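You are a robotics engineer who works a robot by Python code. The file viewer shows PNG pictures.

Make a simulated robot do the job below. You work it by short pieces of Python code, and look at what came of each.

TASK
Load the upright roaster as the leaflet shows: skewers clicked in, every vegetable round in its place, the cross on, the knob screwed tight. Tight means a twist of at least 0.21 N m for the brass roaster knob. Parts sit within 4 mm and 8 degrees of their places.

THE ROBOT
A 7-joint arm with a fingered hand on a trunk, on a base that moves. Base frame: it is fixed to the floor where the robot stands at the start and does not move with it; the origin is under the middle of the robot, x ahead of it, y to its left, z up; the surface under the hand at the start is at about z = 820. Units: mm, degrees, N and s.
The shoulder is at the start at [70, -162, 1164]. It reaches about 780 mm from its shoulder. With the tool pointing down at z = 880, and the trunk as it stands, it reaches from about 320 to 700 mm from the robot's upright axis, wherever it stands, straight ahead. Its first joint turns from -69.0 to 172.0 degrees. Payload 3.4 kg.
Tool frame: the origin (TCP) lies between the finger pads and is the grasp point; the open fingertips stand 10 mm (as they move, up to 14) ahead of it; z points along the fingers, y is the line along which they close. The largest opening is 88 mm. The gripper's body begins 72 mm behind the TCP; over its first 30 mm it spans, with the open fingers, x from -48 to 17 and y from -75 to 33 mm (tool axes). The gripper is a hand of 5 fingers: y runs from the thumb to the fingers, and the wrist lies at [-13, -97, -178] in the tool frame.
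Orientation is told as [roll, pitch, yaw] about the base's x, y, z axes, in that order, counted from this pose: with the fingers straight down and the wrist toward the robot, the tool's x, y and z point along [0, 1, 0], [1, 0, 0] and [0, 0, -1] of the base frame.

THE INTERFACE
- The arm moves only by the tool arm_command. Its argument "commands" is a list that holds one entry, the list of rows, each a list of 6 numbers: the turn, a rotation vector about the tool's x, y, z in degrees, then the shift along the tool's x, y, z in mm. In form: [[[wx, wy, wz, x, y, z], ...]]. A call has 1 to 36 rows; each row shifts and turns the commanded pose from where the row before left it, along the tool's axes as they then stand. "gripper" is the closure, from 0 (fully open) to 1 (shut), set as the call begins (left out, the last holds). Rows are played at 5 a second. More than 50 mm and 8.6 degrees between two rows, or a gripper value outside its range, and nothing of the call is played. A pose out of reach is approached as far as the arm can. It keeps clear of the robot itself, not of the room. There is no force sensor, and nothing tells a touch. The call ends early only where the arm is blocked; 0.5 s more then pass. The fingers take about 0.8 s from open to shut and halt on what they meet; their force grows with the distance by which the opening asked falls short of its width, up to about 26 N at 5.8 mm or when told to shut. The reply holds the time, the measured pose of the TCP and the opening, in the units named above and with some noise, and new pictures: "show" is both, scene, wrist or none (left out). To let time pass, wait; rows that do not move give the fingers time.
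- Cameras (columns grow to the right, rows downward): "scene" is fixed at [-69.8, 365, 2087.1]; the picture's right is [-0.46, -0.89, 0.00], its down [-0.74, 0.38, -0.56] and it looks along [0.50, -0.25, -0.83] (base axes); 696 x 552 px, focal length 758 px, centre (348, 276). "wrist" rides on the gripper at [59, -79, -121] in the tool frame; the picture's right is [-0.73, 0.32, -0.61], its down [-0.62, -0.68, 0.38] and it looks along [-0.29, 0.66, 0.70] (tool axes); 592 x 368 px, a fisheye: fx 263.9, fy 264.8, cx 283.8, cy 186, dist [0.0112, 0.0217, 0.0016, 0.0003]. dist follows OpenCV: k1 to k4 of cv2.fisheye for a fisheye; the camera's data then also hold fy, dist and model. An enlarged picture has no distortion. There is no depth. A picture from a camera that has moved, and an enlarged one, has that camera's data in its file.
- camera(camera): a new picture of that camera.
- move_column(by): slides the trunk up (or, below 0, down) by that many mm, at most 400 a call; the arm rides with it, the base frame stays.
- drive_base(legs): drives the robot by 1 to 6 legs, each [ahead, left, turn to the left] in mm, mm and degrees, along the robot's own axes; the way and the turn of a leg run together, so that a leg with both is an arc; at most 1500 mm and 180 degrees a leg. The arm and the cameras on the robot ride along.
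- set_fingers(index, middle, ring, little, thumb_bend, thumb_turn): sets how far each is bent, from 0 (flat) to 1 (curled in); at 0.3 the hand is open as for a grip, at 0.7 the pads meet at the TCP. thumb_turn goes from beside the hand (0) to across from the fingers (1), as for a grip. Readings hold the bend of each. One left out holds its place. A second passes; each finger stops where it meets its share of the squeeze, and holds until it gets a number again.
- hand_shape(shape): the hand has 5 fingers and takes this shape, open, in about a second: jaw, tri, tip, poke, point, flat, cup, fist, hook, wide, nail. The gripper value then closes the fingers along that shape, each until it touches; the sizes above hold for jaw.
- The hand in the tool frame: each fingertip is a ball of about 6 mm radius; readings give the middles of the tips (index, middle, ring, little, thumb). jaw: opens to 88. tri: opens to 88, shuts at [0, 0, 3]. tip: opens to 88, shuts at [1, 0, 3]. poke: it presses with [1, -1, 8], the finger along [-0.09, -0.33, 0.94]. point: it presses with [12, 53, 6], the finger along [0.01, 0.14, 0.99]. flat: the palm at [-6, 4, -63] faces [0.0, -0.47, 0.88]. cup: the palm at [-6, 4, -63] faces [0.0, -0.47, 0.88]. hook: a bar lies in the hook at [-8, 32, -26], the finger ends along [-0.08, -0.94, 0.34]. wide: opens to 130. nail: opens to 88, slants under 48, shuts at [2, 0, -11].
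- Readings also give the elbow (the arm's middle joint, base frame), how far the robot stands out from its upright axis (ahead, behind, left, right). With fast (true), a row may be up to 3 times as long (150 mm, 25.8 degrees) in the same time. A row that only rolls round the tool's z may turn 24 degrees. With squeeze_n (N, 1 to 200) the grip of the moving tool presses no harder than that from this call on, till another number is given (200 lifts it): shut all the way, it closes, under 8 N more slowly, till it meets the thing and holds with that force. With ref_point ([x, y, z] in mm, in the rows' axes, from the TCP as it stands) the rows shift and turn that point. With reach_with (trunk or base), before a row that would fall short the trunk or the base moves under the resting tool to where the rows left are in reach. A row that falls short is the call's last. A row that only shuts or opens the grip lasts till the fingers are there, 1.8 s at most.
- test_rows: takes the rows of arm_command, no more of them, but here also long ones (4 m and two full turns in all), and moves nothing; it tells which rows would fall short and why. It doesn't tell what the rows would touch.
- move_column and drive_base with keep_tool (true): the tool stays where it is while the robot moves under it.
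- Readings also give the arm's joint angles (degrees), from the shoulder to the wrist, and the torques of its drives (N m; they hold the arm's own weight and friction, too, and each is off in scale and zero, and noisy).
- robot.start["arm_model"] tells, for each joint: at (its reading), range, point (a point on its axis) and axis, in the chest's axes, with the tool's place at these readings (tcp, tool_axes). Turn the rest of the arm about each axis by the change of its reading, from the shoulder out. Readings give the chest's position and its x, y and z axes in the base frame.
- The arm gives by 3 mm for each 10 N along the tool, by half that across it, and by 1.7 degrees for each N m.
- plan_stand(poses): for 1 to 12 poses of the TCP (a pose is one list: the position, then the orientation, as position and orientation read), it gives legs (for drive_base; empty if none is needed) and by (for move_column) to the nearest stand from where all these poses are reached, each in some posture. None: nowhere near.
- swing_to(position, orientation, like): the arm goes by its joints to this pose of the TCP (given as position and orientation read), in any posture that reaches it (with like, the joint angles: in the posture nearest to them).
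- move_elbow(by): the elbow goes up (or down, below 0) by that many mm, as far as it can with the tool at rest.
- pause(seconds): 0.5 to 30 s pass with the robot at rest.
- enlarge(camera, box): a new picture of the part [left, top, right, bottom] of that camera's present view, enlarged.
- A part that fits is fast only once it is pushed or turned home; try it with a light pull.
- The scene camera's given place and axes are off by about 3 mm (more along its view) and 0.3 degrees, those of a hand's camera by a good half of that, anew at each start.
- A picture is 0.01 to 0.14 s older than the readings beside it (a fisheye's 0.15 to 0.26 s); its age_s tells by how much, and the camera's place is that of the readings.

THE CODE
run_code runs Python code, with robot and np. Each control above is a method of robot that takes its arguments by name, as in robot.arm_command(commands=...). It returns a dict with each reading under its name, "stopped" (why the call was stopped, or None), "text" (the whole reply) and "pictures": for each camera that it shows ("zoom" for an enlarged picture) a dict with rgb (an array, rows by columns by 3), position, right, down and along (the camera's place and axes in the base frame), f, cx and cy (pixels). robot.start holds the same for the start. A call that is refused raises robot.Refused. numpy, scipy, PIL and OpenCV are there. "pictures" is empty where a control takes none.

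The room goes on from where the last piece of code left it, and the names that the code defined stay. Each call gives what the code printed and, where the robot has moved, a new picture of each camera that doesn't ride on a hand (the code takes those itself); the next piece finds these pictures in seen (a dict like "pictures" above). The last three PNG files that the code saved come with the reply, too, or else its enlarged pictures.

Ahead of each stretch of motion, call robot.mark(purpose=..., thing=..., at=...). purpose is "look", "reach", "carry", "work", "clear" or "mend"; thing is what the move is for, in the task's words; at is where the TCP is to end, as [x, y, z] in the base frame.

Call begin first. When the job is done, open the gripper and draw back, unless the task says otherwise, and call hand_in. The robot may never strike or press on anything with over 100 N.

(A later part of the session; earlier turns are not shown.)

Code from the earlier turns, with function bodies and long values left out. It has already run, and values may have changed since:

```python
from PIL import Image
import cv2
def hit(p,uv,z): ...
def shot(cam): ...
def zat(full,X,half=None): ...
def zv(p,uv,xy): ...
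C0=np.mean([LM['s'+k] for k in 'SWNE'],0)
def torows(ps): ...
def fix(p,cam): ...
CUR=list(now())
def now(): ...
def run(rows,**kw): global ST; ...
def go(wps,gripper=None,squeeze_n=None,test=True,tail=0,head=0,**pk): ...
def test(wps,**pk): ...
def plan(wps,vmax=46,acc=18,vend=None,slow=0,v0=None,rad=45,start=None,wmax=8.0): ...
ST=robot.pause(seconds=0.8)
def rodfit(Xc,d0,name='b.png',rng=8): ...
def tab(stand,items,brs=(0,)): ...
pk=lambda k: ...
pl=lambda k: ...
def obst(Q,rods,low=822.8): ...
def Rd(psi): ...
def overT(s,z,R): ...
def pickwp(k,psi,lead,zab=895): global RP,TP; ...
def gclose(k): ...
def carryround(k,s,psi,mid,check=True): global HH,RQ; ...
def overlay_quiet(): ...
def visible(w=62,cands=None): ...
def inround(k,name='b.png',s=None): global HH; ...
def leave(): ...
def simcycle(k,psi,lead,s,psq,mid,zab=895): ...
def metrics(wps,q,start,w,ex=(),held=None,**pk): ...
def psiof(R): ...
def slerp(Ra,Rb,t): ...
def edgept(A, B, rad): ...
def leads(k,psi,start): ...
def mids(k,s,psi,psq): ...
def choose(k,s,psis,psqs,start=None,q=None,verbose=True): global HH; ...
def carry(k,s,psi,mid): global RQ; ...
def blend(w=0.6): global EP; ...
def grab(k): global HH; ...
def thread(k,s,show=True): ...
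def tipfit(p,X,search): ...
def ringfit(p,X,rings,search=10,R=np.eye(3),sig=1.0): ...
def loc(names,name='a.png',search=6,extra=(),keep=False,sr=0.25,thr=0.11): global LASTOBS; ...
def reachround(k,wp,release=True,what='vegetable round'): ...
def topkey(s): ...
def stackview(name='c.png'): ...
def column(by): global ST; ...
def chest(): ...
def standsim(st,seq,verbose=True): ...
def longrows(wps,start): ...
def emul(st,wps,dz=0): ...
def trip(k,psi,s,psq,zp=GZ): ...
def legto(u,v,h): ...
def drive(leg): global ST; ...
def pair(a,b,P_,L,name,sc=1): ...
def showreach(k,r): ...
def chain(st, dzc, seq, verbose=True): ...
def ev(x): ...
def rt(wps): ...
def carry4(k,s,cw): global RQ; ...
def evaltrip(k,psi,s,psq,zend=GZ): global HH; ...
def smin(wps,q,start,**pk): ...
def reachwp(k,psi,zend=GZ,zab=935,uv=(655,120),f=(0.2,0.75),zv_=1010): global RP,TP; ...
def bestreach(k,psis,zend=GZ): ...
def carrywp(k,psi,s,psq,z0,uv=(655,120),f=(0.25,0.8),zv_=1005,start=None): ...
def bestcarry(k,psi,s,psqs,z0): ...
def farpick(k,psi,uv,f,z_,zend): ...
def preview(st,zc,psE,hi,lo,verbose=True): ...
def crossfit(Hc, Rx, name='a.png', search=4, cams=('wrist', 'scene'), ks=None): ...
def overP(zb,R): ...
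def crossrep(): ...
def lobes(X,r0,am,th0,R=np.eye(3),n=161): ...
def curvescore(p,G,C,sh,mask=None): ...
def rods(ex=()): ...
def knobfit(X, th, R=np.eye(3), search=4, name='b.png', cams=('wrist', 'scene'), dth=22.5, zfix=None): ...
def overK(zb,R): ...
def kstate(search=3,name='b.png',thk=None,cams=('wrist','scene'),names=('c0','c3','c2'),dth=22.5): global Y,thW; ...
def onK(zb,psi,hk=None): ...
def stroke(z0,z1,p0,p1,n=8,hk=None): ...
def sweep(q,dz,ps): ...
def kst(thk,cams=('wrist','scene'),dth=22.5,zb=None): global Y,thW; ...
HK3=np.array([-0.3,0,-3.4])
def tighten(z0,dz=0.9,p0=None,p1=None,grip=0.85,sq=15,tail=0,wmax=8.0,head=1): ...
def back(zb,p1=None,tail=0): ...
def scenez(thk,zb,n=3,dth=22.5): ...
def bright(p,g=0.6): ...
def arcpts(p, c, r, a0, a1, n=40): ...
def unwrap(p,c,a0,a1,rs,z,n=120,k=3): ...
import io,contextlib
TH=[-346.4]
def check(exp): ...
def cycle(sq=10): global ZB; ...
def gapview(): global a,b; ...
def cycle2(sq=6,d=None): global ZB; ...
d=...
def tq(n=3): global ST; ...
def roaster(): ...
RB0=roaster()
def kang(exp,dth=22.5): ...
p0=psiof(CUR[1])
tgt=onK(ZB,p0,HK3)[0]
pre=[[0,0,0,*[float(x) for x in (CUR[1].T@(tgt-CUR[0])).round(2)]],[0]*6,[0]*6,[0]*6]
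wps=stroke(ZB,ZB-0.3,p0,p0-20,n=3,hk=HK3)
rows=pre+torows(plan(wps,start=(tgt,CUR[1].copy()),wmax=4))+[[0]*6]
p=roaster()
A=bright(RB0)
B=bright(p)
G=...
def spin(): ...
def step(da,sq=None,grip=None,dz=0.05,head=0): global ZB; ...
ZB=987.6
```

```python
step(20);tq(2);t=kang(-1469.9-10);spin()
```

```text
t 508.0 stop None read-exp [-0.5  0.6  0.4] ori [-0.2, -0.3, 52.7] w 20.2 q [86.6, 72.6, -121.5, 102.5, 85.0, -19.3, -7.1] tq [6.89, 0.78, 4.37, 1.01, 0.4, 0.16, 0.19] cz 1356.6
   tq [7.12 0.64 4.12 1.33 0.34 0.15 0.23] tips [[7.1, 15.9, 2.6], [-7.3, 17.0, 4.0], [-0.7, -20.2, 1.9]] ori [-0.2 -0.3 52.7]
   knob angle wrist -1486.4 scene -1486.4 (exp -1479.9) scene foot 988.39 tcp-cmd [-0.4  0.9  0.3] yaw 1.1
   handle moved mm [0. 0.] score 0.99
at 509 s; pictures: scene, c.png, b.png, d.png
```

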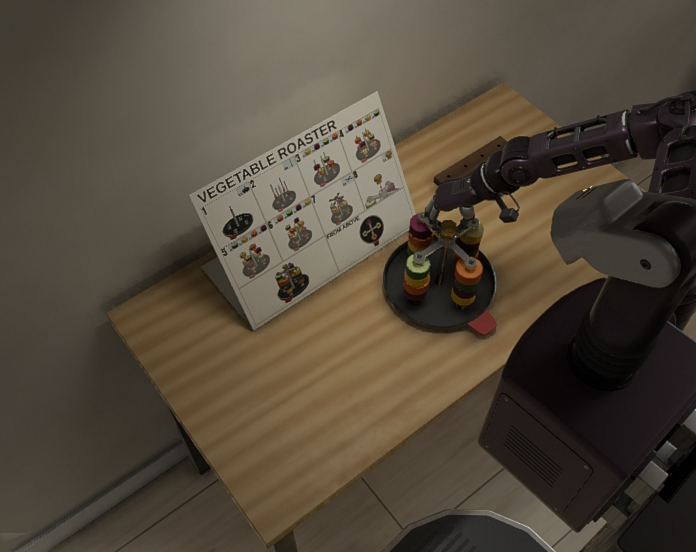

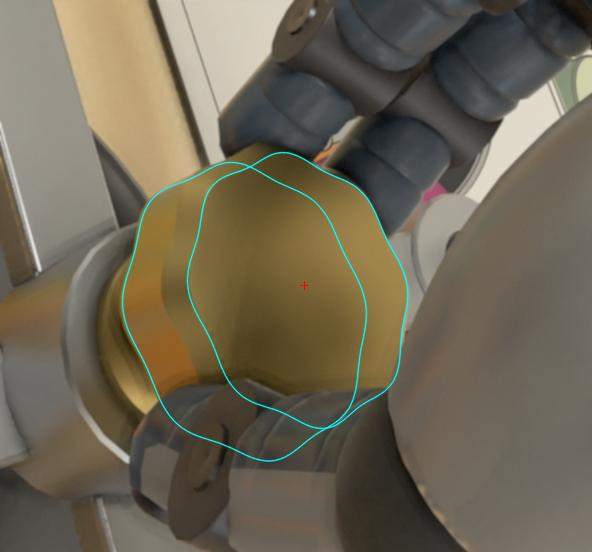

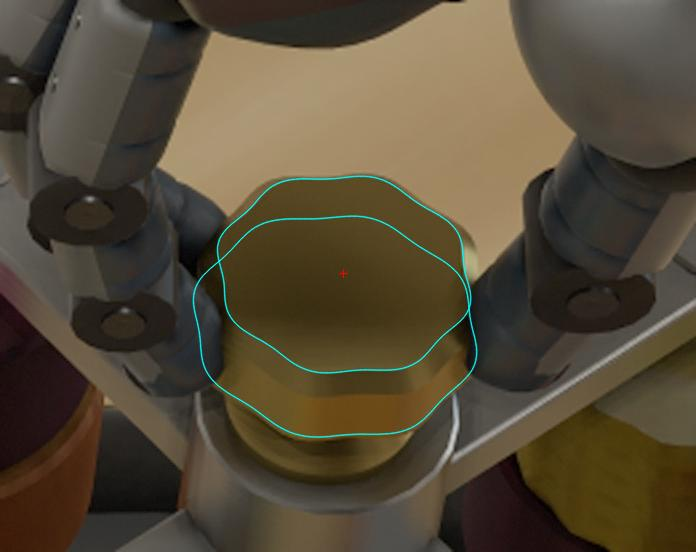

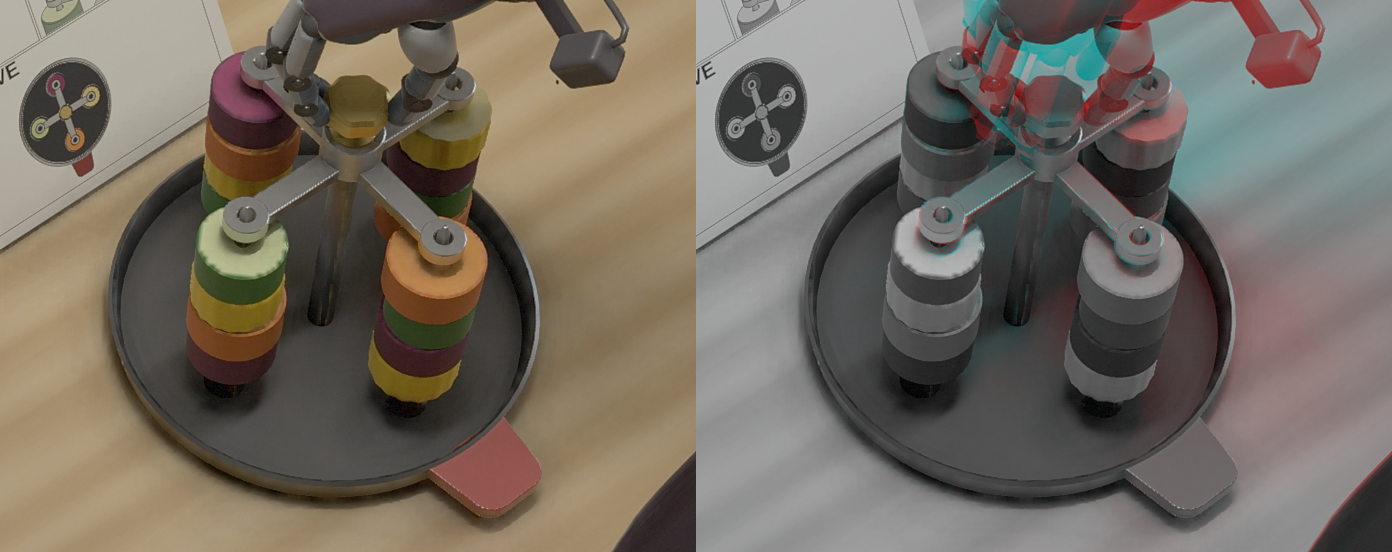

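```python
step(20,sq=24,grip=0.9,head=1);tq(3);t=kang(-1486.4-8);spin()
```

```text
t 511.0 stop None read-exp [-1.   1.5 -0.9] ori [0.0, -0.4, 33.4] w 18.6 q [76.7, 74.3, -110.3, 109.6, 43.7, -28.9, 46.1] tq [5.49, 3.4, 3.47, 0.93, 0.24, -0.06, 0.28] cz 1356.6
   tq [ 5.94  2.78  3.16  1.39  0.41 -0.16  0.31] tips [[8.0, 15.4, 2.9], [-5.9, 17.5, 3.5], [-0.8, -20.3, 2.2]] ori [ 0.  -0.3 33.4]
   knob angle wrist -1499.9 scene -1500.9 (exp -1494.4) scene foot 988.30 tcp-cmd [0.4 0.9 0.1] yaw 1.6
   handle moved mm [0. 0.] score 0.94
at 513 s; pictures: scene, c.png, b.png, d.png
```

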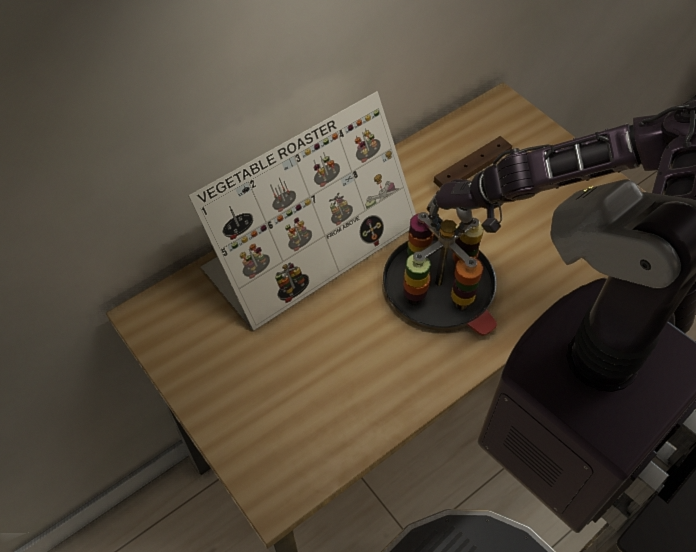

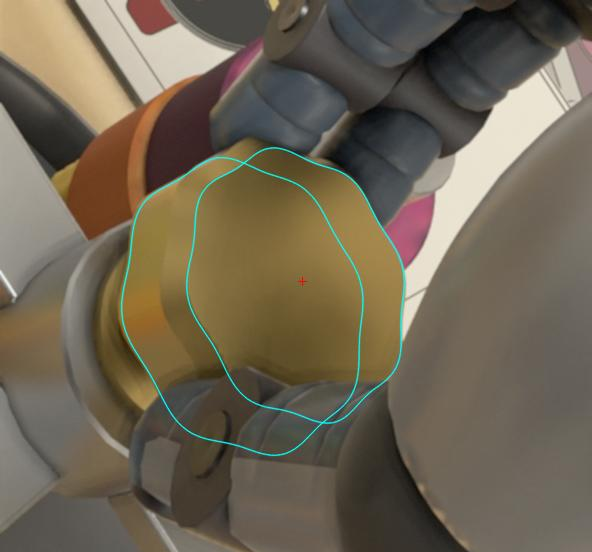

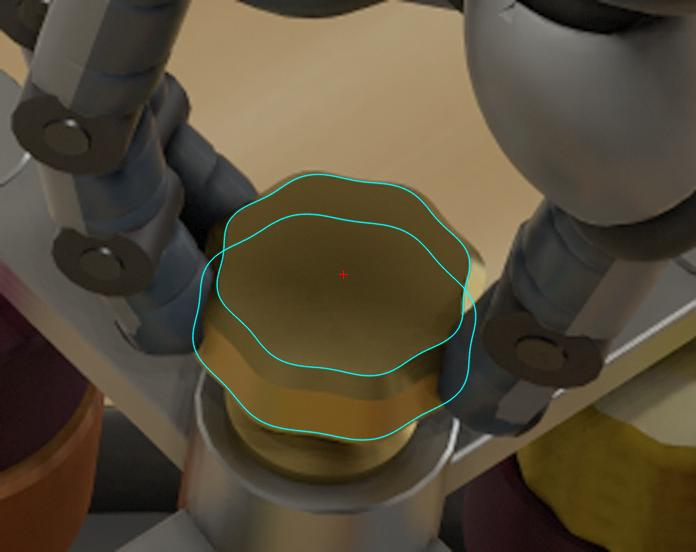

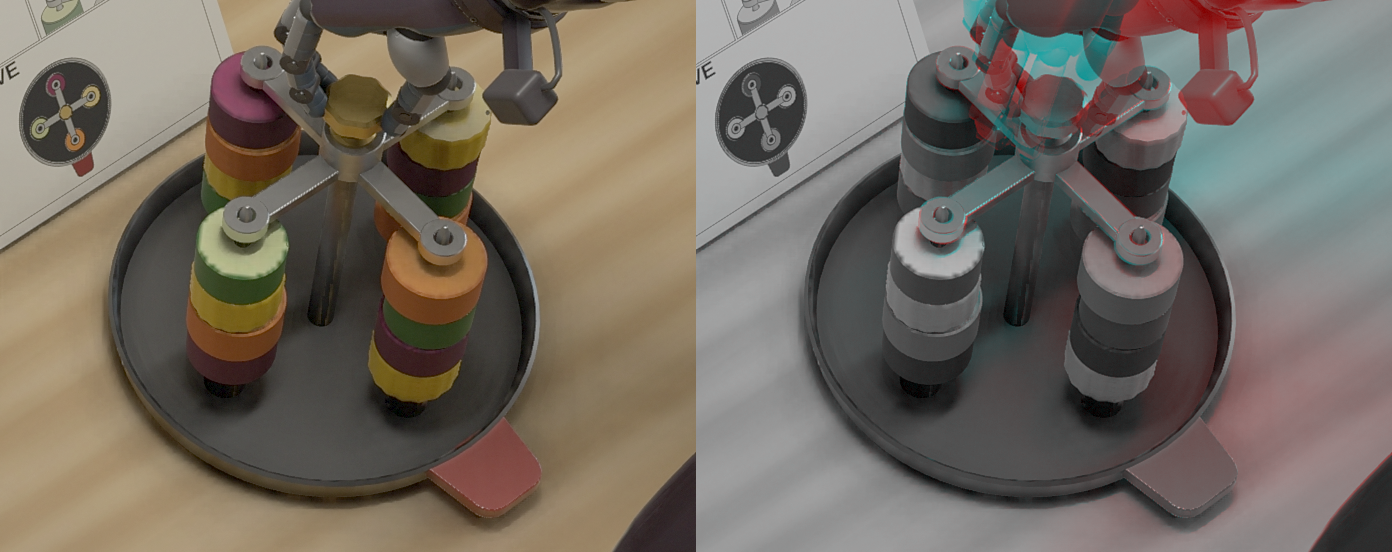

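```python
step(14);tq(3);t=kang(-1500.4-6);spin()
```

```text
t 514.4 stop None read-exp [0.2 7.8 5.1] ori [0.3, -0.5, 18.5] w 8.2 q [71.3, 73.2, -104.0, 113.9, 31.3, -41.8, 69.1] tq [2.59, 8.2, -0.39, -1.81, 0.22, -2.56, -0.52] cz 1358.1
   tq [ 1.38  9.75 -1.94 -2.25  0.43 -2.91 -0.66] tips [[8.4, 10.6, 2.6], [-6.7, 9.6, 3.0], [-1.3, -9.6, 1.8]] ori [ 0.27 -0.5  18.5 ]
   knob angle wrist -1529.9 scene -1519.9 (exp -1506.4) scene foot 985.40 tcp-cmd [0. 0. 0.] yaw 0.0
   handle moved mm [20.5  1.6] score 0.91
at 516 s; pictures: scene, c.png, b.png, d.png
```

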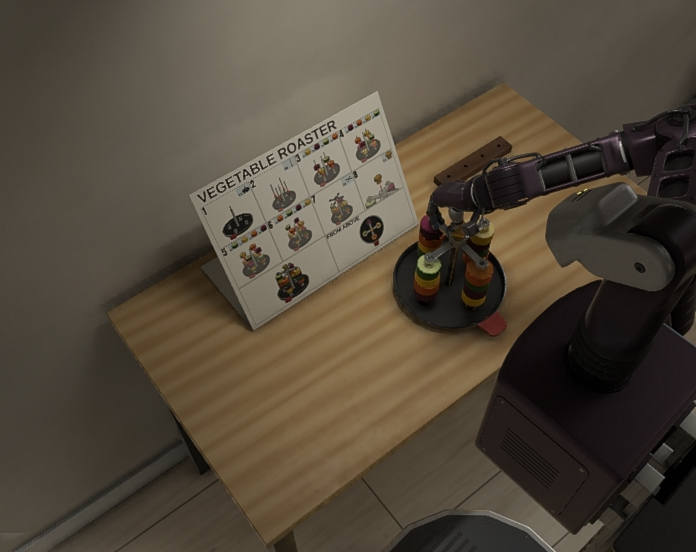

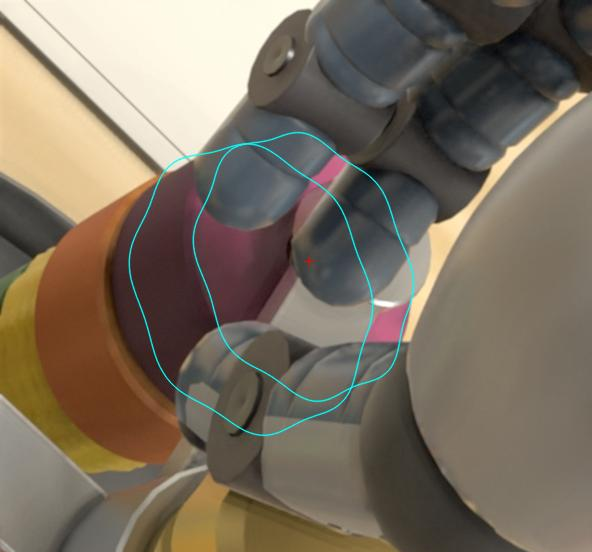

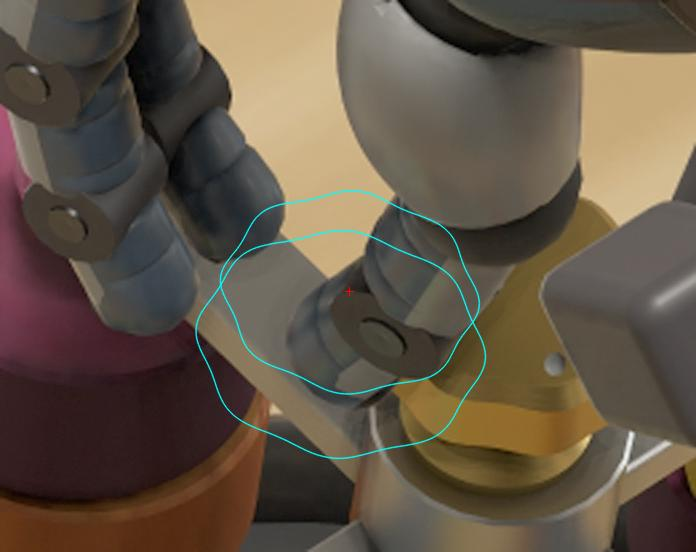

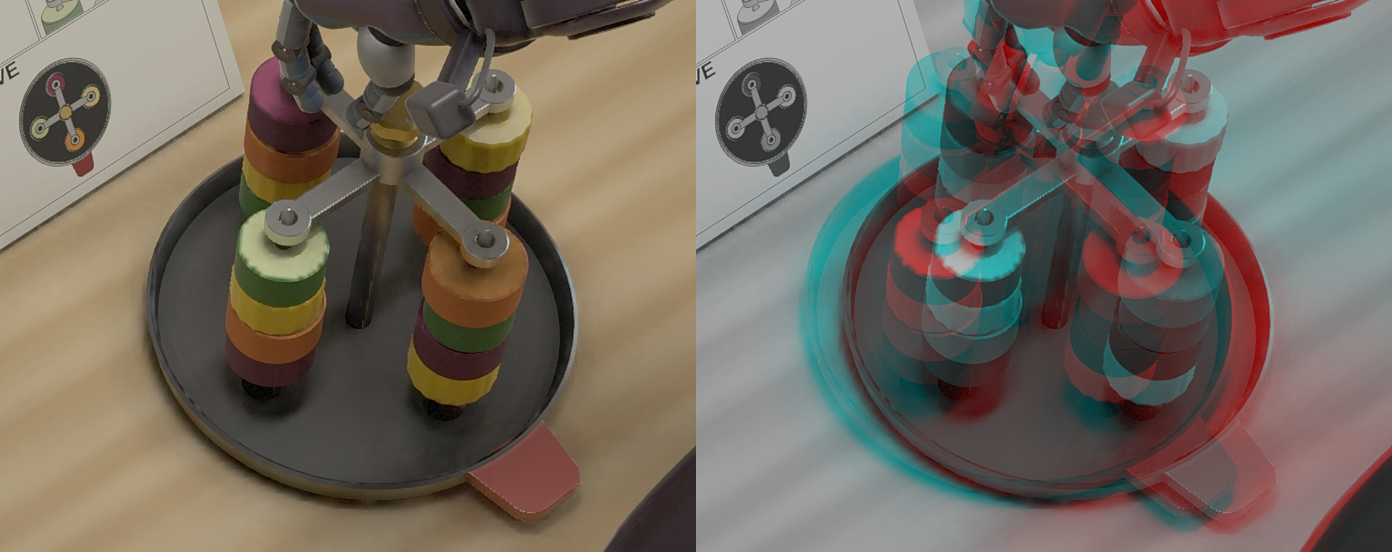

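```python
print({k:v for k,v in ST.items() if k not in ('pictures','text')});print(CUR[0])
s=shot('scene');w=shot('wrist')
p=robot.enlarge(camera='scene',box=[415,180,503,250])['pictures']['zoom']
Image.fromarray(bright(p)).save('a.png');Image.fromarray(cv2.resize(bright(w,0.8),None,fx=2,fy=2,interpolation=cv2.INTER_CUBIC)).save('b.png')
p=robot.enlarge(camera='scene',box=[440,60,696,263])['pictures']['zoom'];Image.fromarray(bright(p)).save('c.png')
```

```text
{'stopped': None, 'time': 516.0, 'position': [599.1, -165.6, 1013.7], 'orientation': [0.2, -0.5, 18.5], 'grip_width': 9.7, 'shape': 'tri', 'bend': [0.66, 0.66, 0.95, 0.96, 0.66, 1.0], 'fingertips': [[8.4, 10.6, 2.6], [-6.7, 9.6, 3.0], [-21.0, -6.0, -47.0], [-30.2, -7.4, -52.3], [-1.7, -10.7, 2.9]], 'joint angles': [71.6, 73.1, -103.9, 114.0, 31.6, -42.0, 69.0], 'joint torques': [0.95, 9.85, -2.29, -2.08, 0.59, -2.87, -0.68], 'elbow': [377.9, -403.1, 1311.4], 'trunk travel left (down, up)': [-842.0, 98.0], 'robot x, y, heading': [82.3, -25.5, 16.8], 'stands out': [502.0, 261.0, 261.0, 515.0], 'chest position': [83.4, -22.5, 1356.9], 'chest axes': [[0.9579, 0.2872, -0.0019], [-0.2872, 0.9579, -0.0011], [0.0015, 0.0016, 1.0]]}
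[ 595.9 -176.3 1008.5]
at 516 s; pictures: a.png, b.png, c.png
```

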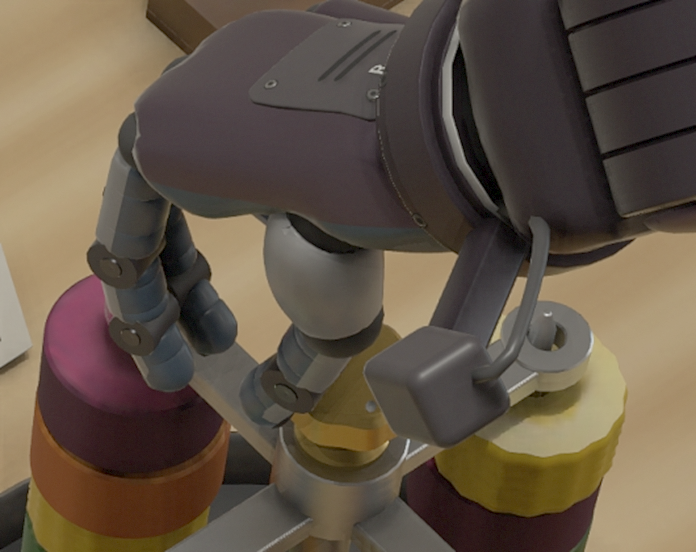

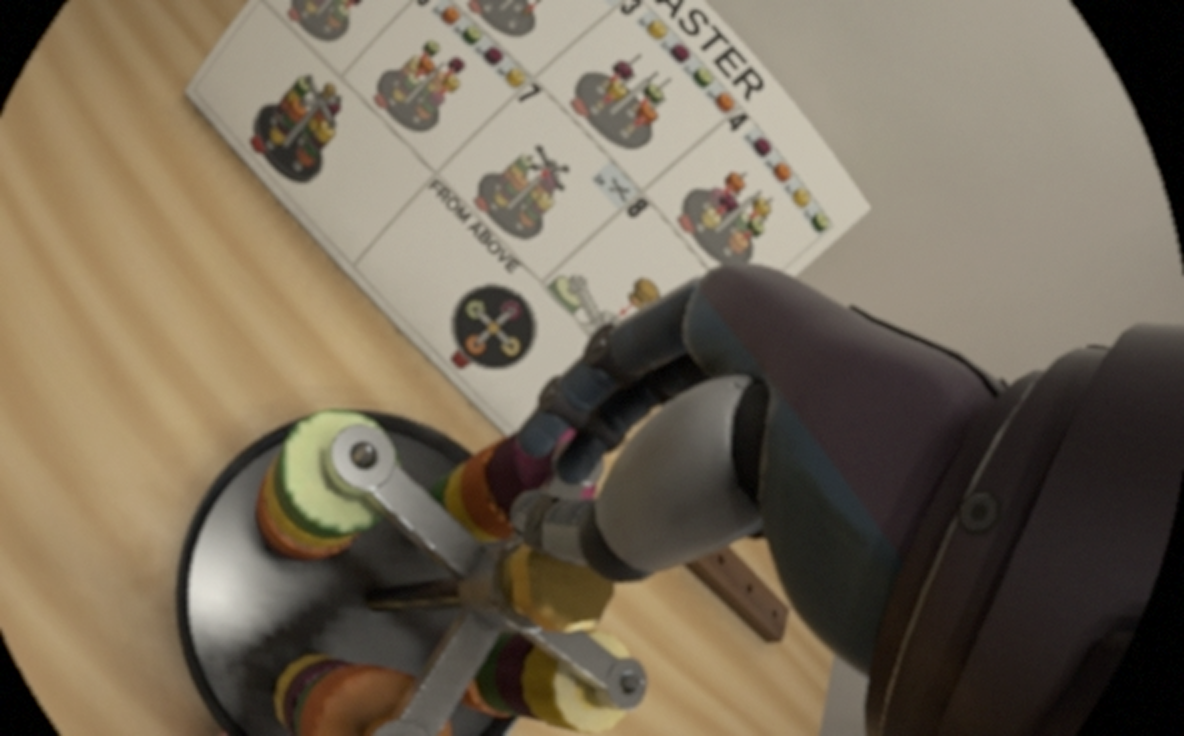

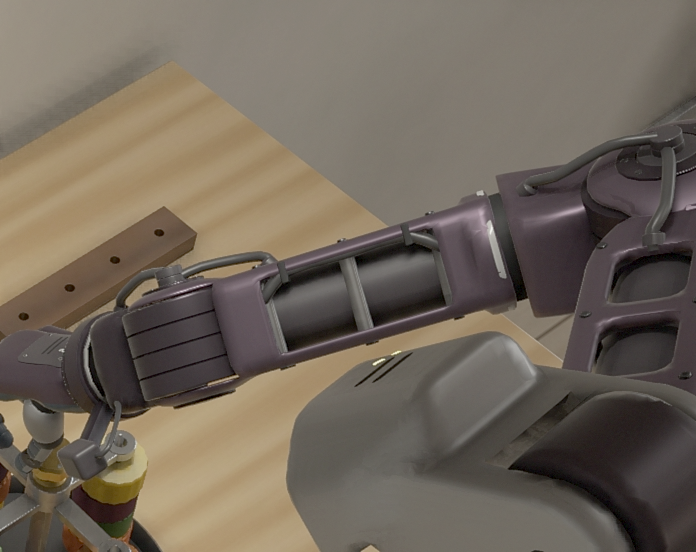

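```python
p0,R0=now()
wps=[(p0+[2,9,11],R0,4),(p0+[2,12,36],R0)]
robot.mark(purpose='mend',thing='knob',at=wps[-1][0].round(1).tolist())
go(wps,v0=(4,14),vmax=14,tail=2)
print(ST['chest position'],ST['fingertips']);spin()
p=robot.enlarge(camera='scene',box=[425,195,491,247])['pictures']['zoom'];Image.fromarray(bright(p)).save('a.png')
w=shot('wrist');Image.fromarray(cv2.resize(bright(w,0.8),None,fx=2,fy=2,interpolation=cv2.INTER_CUBIC)).save('b.png')
```

```text
t 518.6 stop None read-exp [-0.6  1.6  0.1] ori [-0.2, -0.1, 18.4] w 10.5 q [75.3, 74.1, -102.0, 117.6, 37.5, -47.2, 65.1] tq [7.42, 1.76, 4.97, 0.92, -0.22, 0.27, -0.04] cz 1357.1
[80.6, -26.9, 1357.1] [[8.4, 10.6, 2.6], [-6.7, 9.6, 3.0], [-21.0, -6.0, -47.0], [-30.2, -7.4, -52.3], [-0.6, -10.4, 2.1]]
   handle moved mm [20.5  1.6] score 0.92
at 519 s; pictures: scene, d.png, a.png, b.png
```

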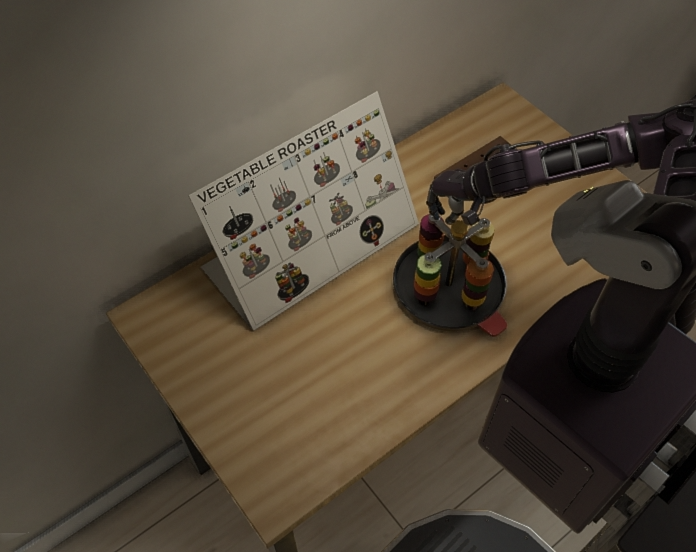

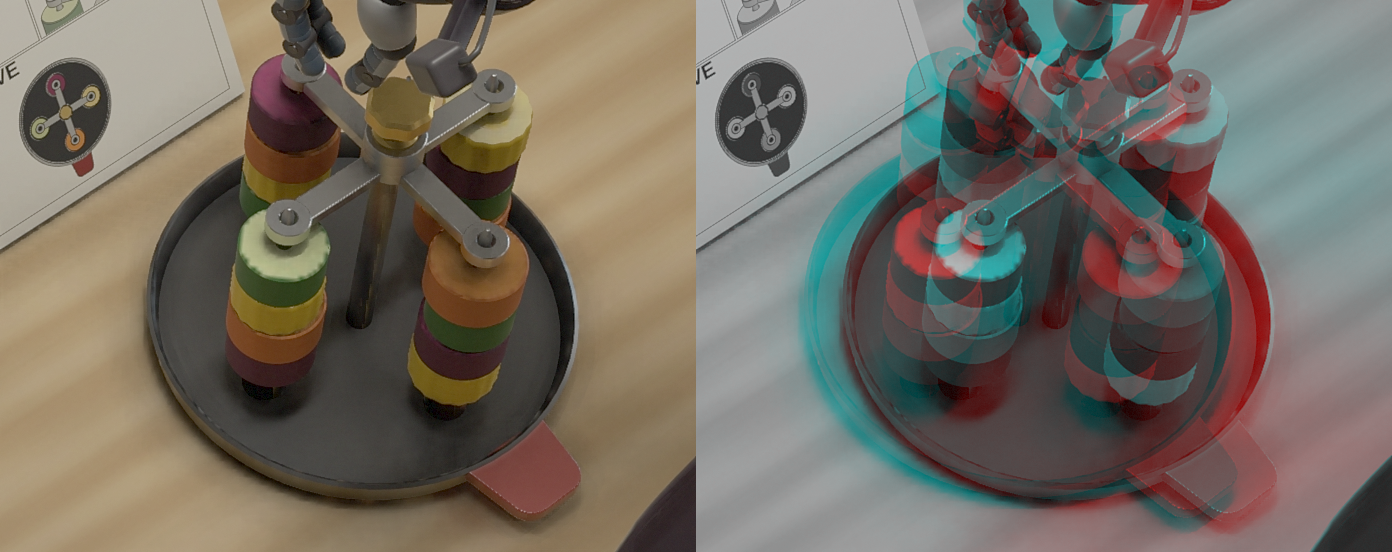

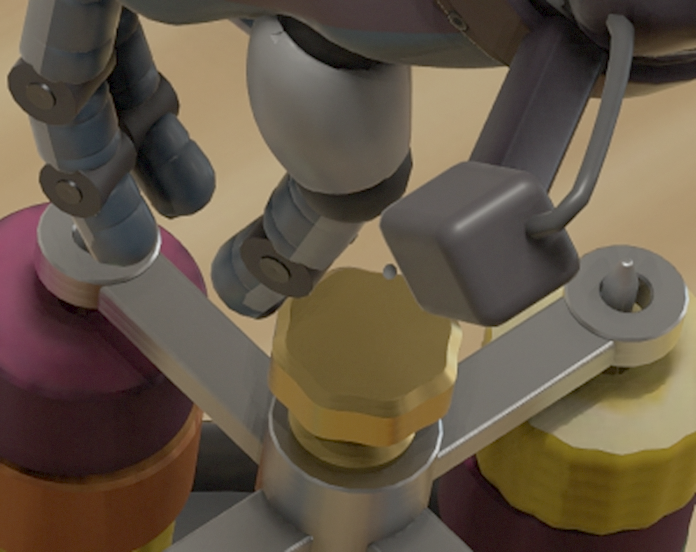

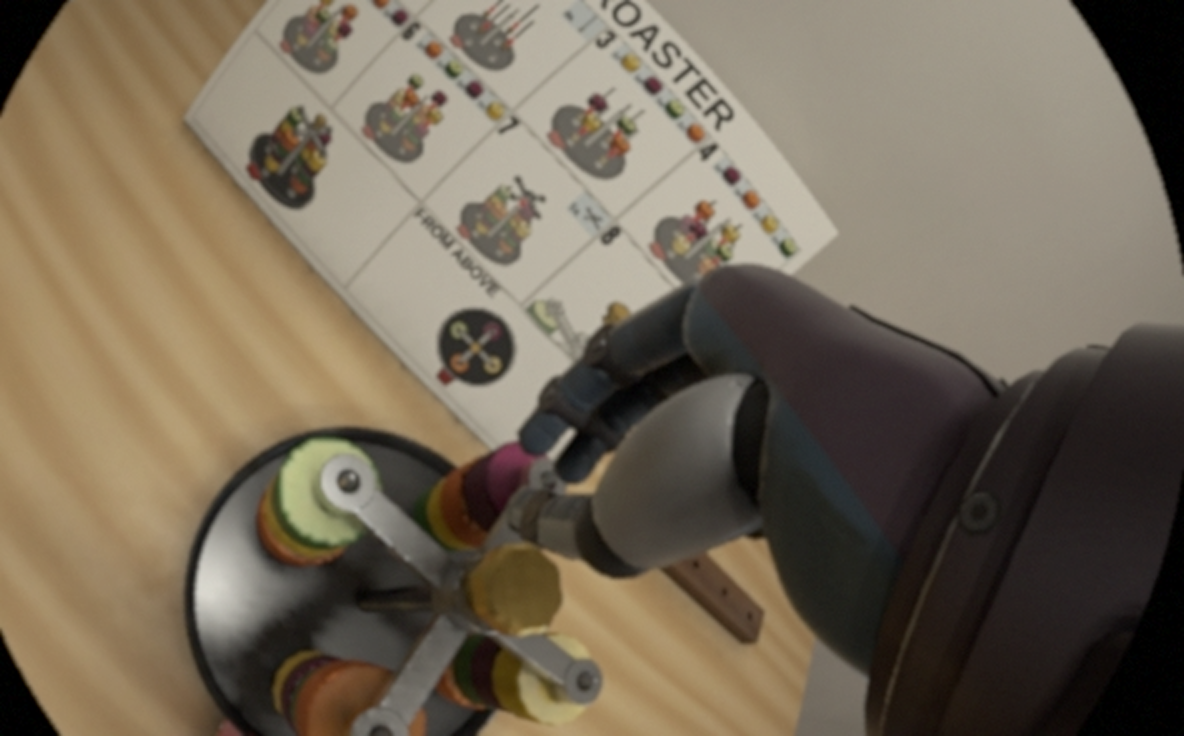

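```python
X=np.array([585.5,-196,1012.8])
Yk,tk,o=knobfit(X,-1500.4,search=4,cams=('scene',),zfix=1012.8,name='a.png')
Yk,tk,o=knobfit(Yk,tk,search=1.5,cams=('scene',),zfix=1012.8,name='a.png',dth=8)
Yw,tw,ow=knobfit(Yk,-1500.4,search=4,cams=('wrist',),zfix=1012.8,name='b.png')
print('shift',Yk[:2]-C0[:2],np.linalg.norm(Yk[:2]-C0[:2]))
# roaster's turn from the handle and the cross rings
p=roaster();A=cv2.cvtColor(RB0['rgb'],cv2.COLOR_RGB2GRAY).astype(np.float32);B=cv2.cvtColor(p['rgb'],cv2.COLOR_RGB2GRAY).astype(np.float32)
pf=fix(p,'scene')
res=[]
for nm,(x,y,h),z in [('handle tip',(497,497,34),832),('handle root',(440,470,22),835),('post foot',(320,318,20),828),('skewer E',(403,402,26),835),('skewer N',(224,388,26),835)]:
    m=cv2.matchTemplate(B[y-h-12:y+h+16,x-h+20:x+h+60],A[y-h:y+h,x-h:x+h],cv2.TM_CCOEFF_NORMED);m=cv2.resize(m,None,fx=8,fy=8,interpolation=cv2.INTER_CUBIC);_,v,_,l=cv2.minMaxLoc(m);dd=(np.array(l)+0.5)/8-0.5+[20,-12]
    a0=hit(pf,np.array([x,y],float),z);a1=hit(pf,np.array([x,y])+dd,z);res.append((a0[:2],a1[:2]));print(nm,'%.2f'%v,a0[:2],(a1-a0)[:2])
P0=np.array([r[0] for r in res]);P1=np.array([r[1] for r in res]);u=P0-P0.mean(0);v=P1-P1.mean(0);print('turn',np.degrees(np.arctan2((u[:,0]*v[:,1]-u[:,1]*v[:,0]).sum(),(u*v).sum())))
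```

```text
knob [ 585.5 -193.6 1012.8] [[585.47, -193.57, 1012.8]] [('scene', np.float64(0.17), np.float64(-1500.9))]
  knob [ 585.5 -193.7 1012.8] [[585.5, -193.65, 1012.8]] [('scene', np.float64(0.17), np.float64(-1500.9))]
  knob [ 587.4 -194.3 1012.8] [[587.44, -194.33, 1012.8]] [('wrist', np.float64(0.17), np.float64(-1500.9))]
shift [-10.5 -17. ] 20.002762640837606
handle tip 0.87 [ 459.3 -197.2] [-10.4 -16.6]
handle root 0.91 [ 484.4 -178.9] [-10.4 -16.6]
post foot 0.94 [ 594.7 -175.7] [-10.6 -17. ]
skewer E 0.99 [ 527.3 -183.8] [-10.8 -17. ]
skewer N 0.86 [ 576.5 -106.6] [-11.8 -18.3]
turn -0.1110153905562151
at 519 s; pictures: a.png, b.png
```

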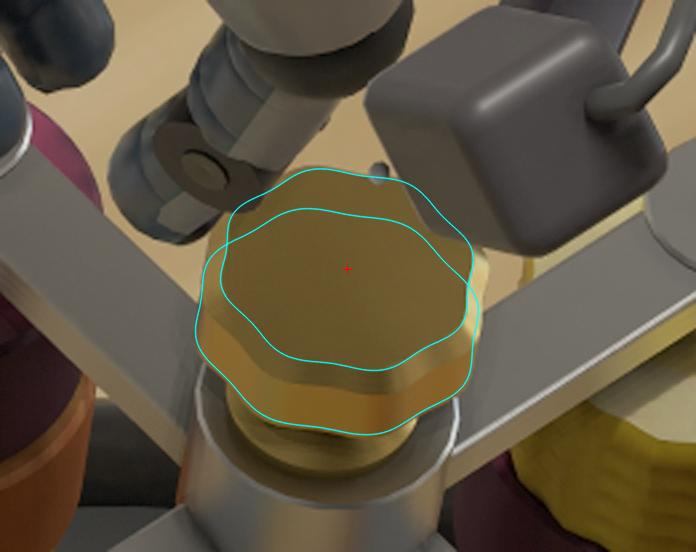

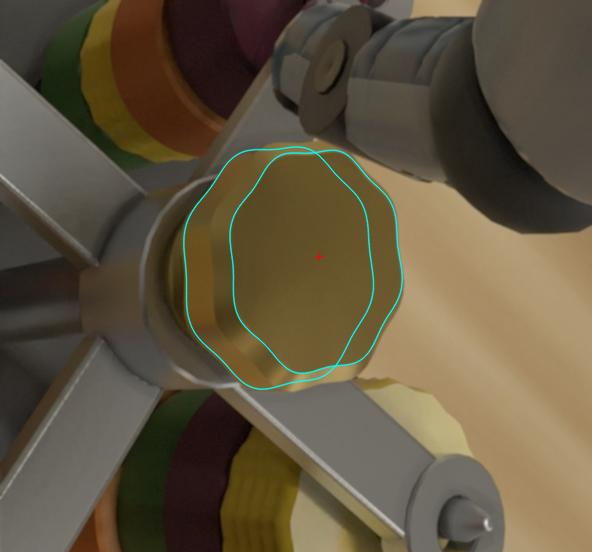

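```python
q=np.array(ST['joint angles']);p0,R0=now();print(p0,psiof(R0))
for tgt,ps in [([600,-170,1150],8),([560,-250,1140],20),([540,-300,1130],30),([560,-300,1120],30),([520,-330,1120],35)]:
    wps=[(p0+[0,-5,50],Rd(10),40),(np.array(tgt,float),Rd(ps))]
    m=metrics(wps,q,now(),88)
    print(tgt,test(wps),'n',m['n'],'mar %.1f dq %.1f tq %.0f hc %.1f ac %.0f'%(m['mar'],m['dq'],m['tq'],m['hc'].min(),m['ac']),m['q'].round(0),'err %.1f'%m['err'])
```

```text
[ 597.9 -164.3 1044.5] 7.999045309746188
[600, -170, 1150] ok n 5 mar 21.3 dq 6.5 tq 78 hc 62.6 ac 236 [ 89.  80. -96. 123.  59. -58.  51.] err 0.0
[560, -250, 1140] ok n 6 mar 21.7 dq 13.9 tq 138 hc 62.6 ac 236 [ 88.  97. -97. 122.  76. -46.  16.] err 0.0
[540, -300, 1130] ok n 6 mar 23.2 dq 23.7 tq 206 hc 65.7 ac 239 [ 87. 104. -98. 115.  97. -44. -18.] err 0.0
[560, -300, 1120] ok n 6 mar 24.1 dq 24.6 tq 206 hc 64.9 ac 239 [ 86. 100. -99. 110.  98. -42. -19.] err 0.0
[520, -330, 1120] ok n 7 mar 23.0 dq 24.3 tq 245 hc 64.8 ac 239 [  86.  108. -100.  111.  107.  -45.  -36.] err 0.0
at 519 s; pictures: scene
```

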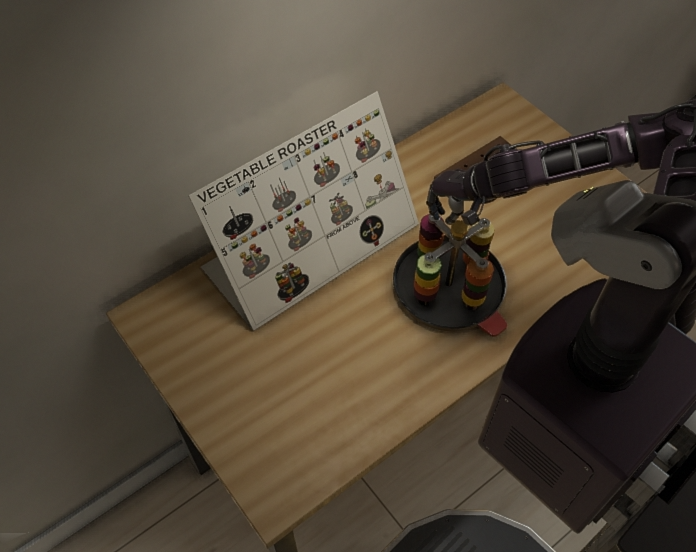

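```python
wps=[(p0+[0,-5,50],Rd(10),40),(np.array([570,-245,1140.]),Rd(16))]
robot.mark(purpose='clear',thing='knob',at=wps[-1][0].round(1).tolist())
go(wps,gripper=0.0,squeeze_n=200,vmax=36,tail=2)
p=robot.enlarge(camera='scene',box=[375,200,535,340])['pictures']['zoom'];Image.fromarray(cv2.resize(bright(p,0.7),None,fx=1.6,fy=1.6,interpolation=cv2.INTER_CUBIC)).save('a.png')
p=robot.enlarge(camera='scene',box=[412,206,502,278])['pictures']['zoom']
w=zat(shot('wrist'),np.array([585.5,-193.6,940]),85)
Image.fromarray(np.concatenate([bright(p,0.7)[:552],bright(w,0.8)[:552]],1)).save('b.png')
Yk,tk,o=knobfit(np.array([585.5,-193.6,1012.8]),-1500.9,search=2,cams=('scene',),zfix=1012.8,name='/tmp/c.png')
p=robot.enlarge(camera='scene',box=[195,130,415,330])['pictures']['zoom'];Image.fromarray(cv2.resize(bright(p,0.8),None,fx=2,fy=2,interpolation=cv2.INTER_CUBIC)).save('c.png')
```

```text
t 520.5 stop None read-exp [-3.1  0.5  1.2] ori [-0.3, -0.2, 26.3] w 81.5 q [86.0, 95.3, -93.8, 123.3, 70.6, -48.8, 25.1] tq [3.78, 0.17, 5.05, 0.56, -0.17, 0.52, 0.05] cz 1352.9
  knob [ 585.5 -193.7 1012.8] [[585.53, -193.68, 1012.8]] [('scene', np.float64(0.2), np.float64(-1500.4))]
at 523 s; pictures: scene, b.png, c.png, c.png
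```

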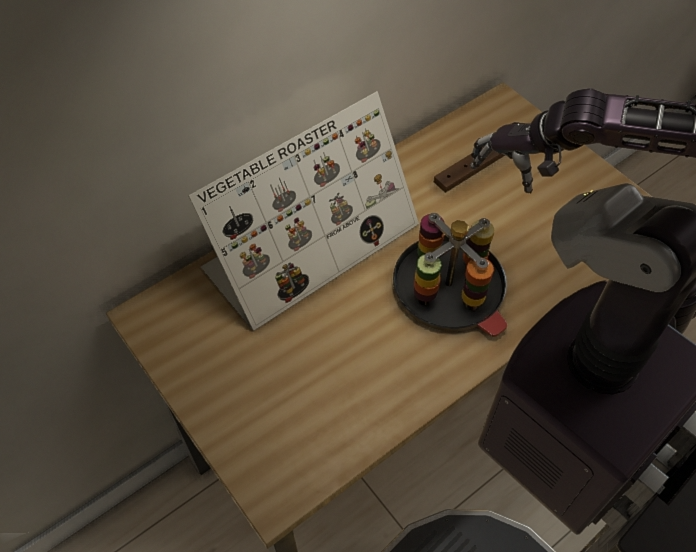

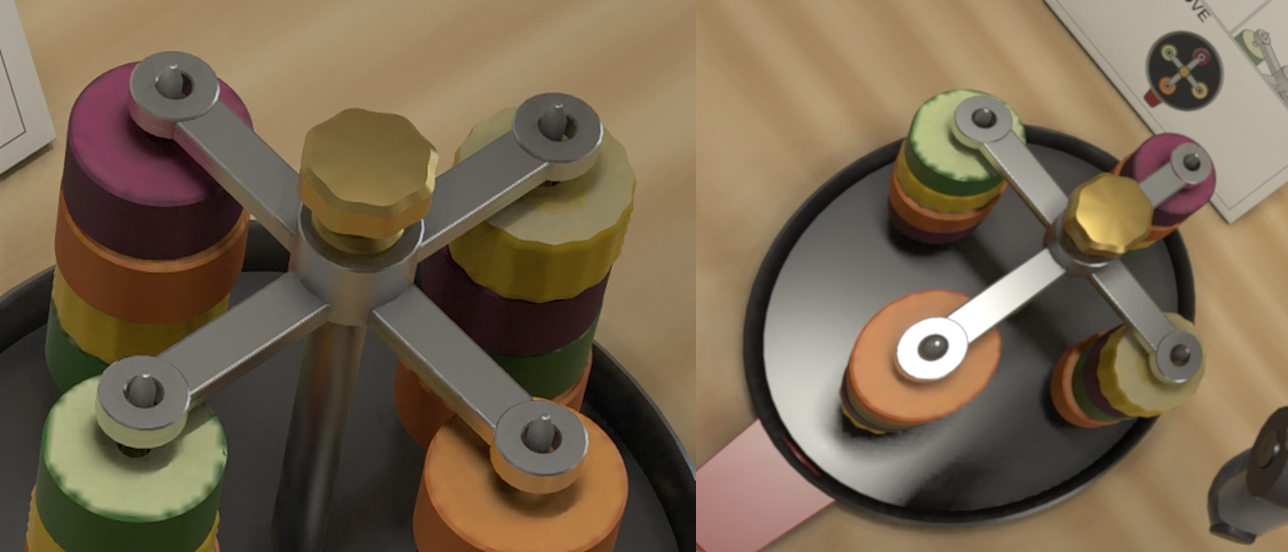

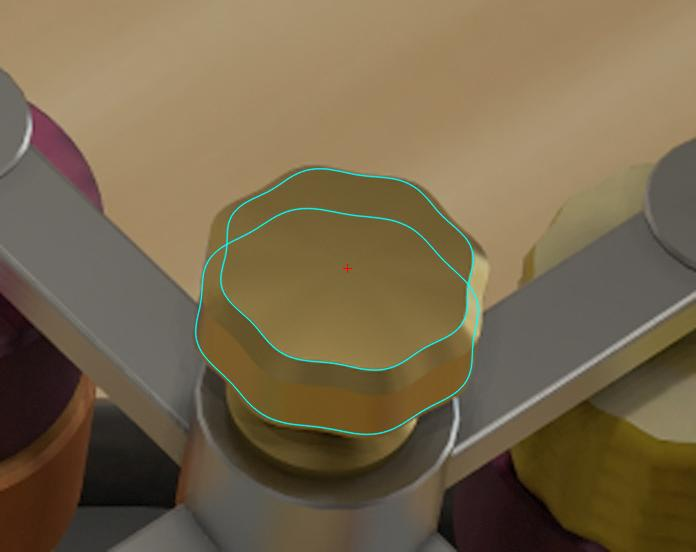

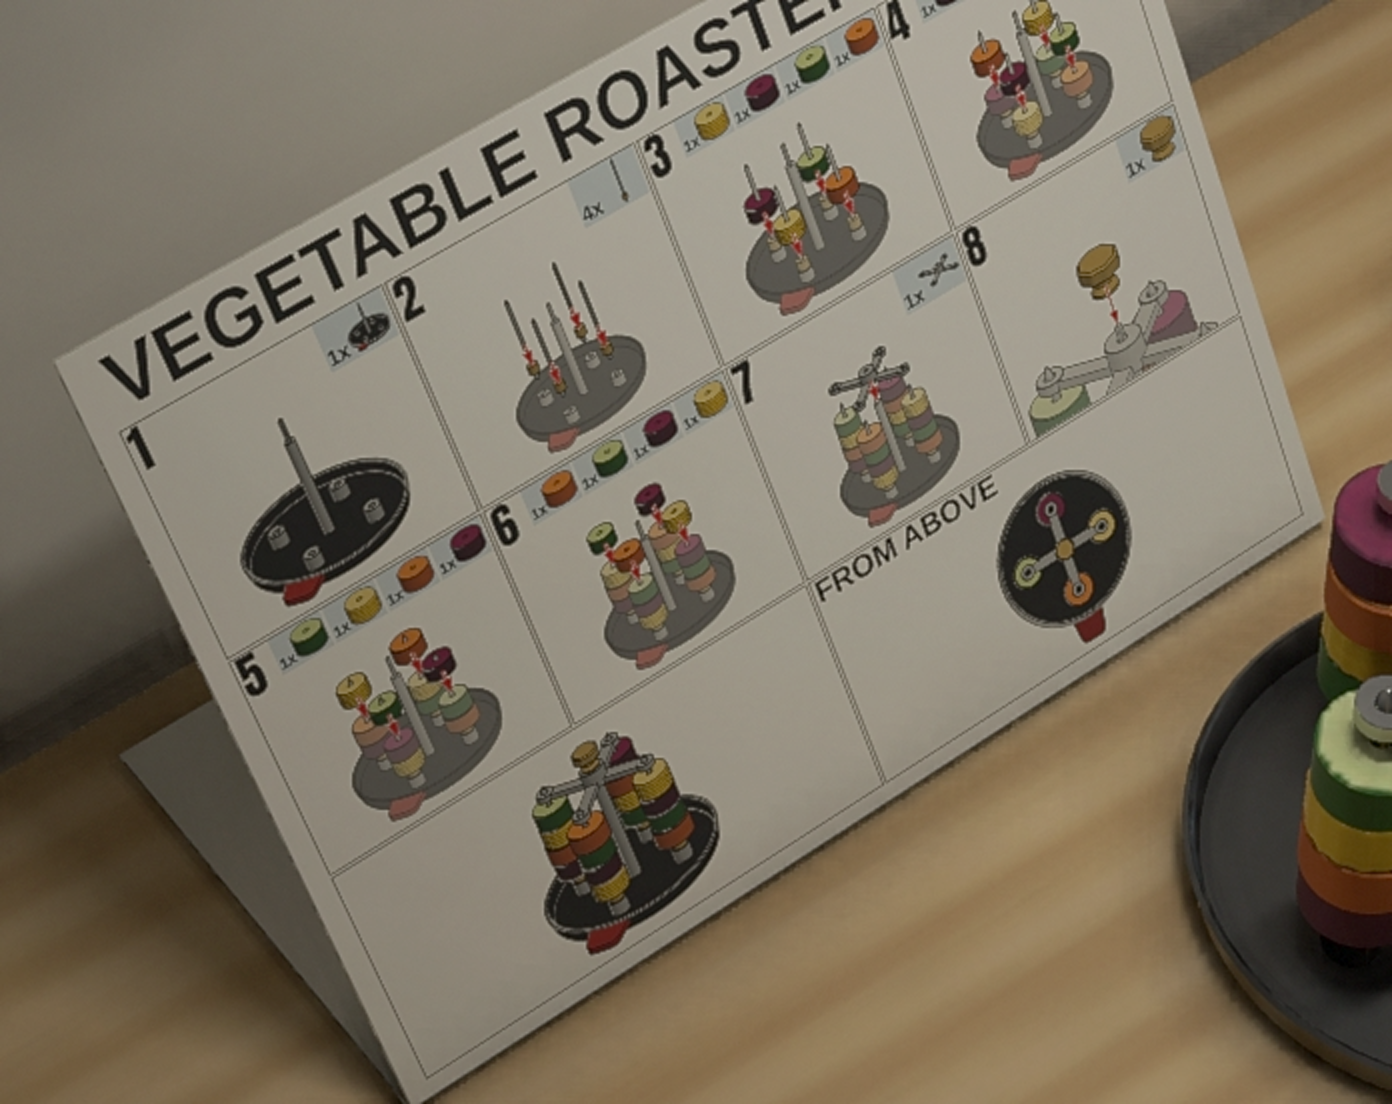

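Request:
hand_in()

```text
Handed in.
```

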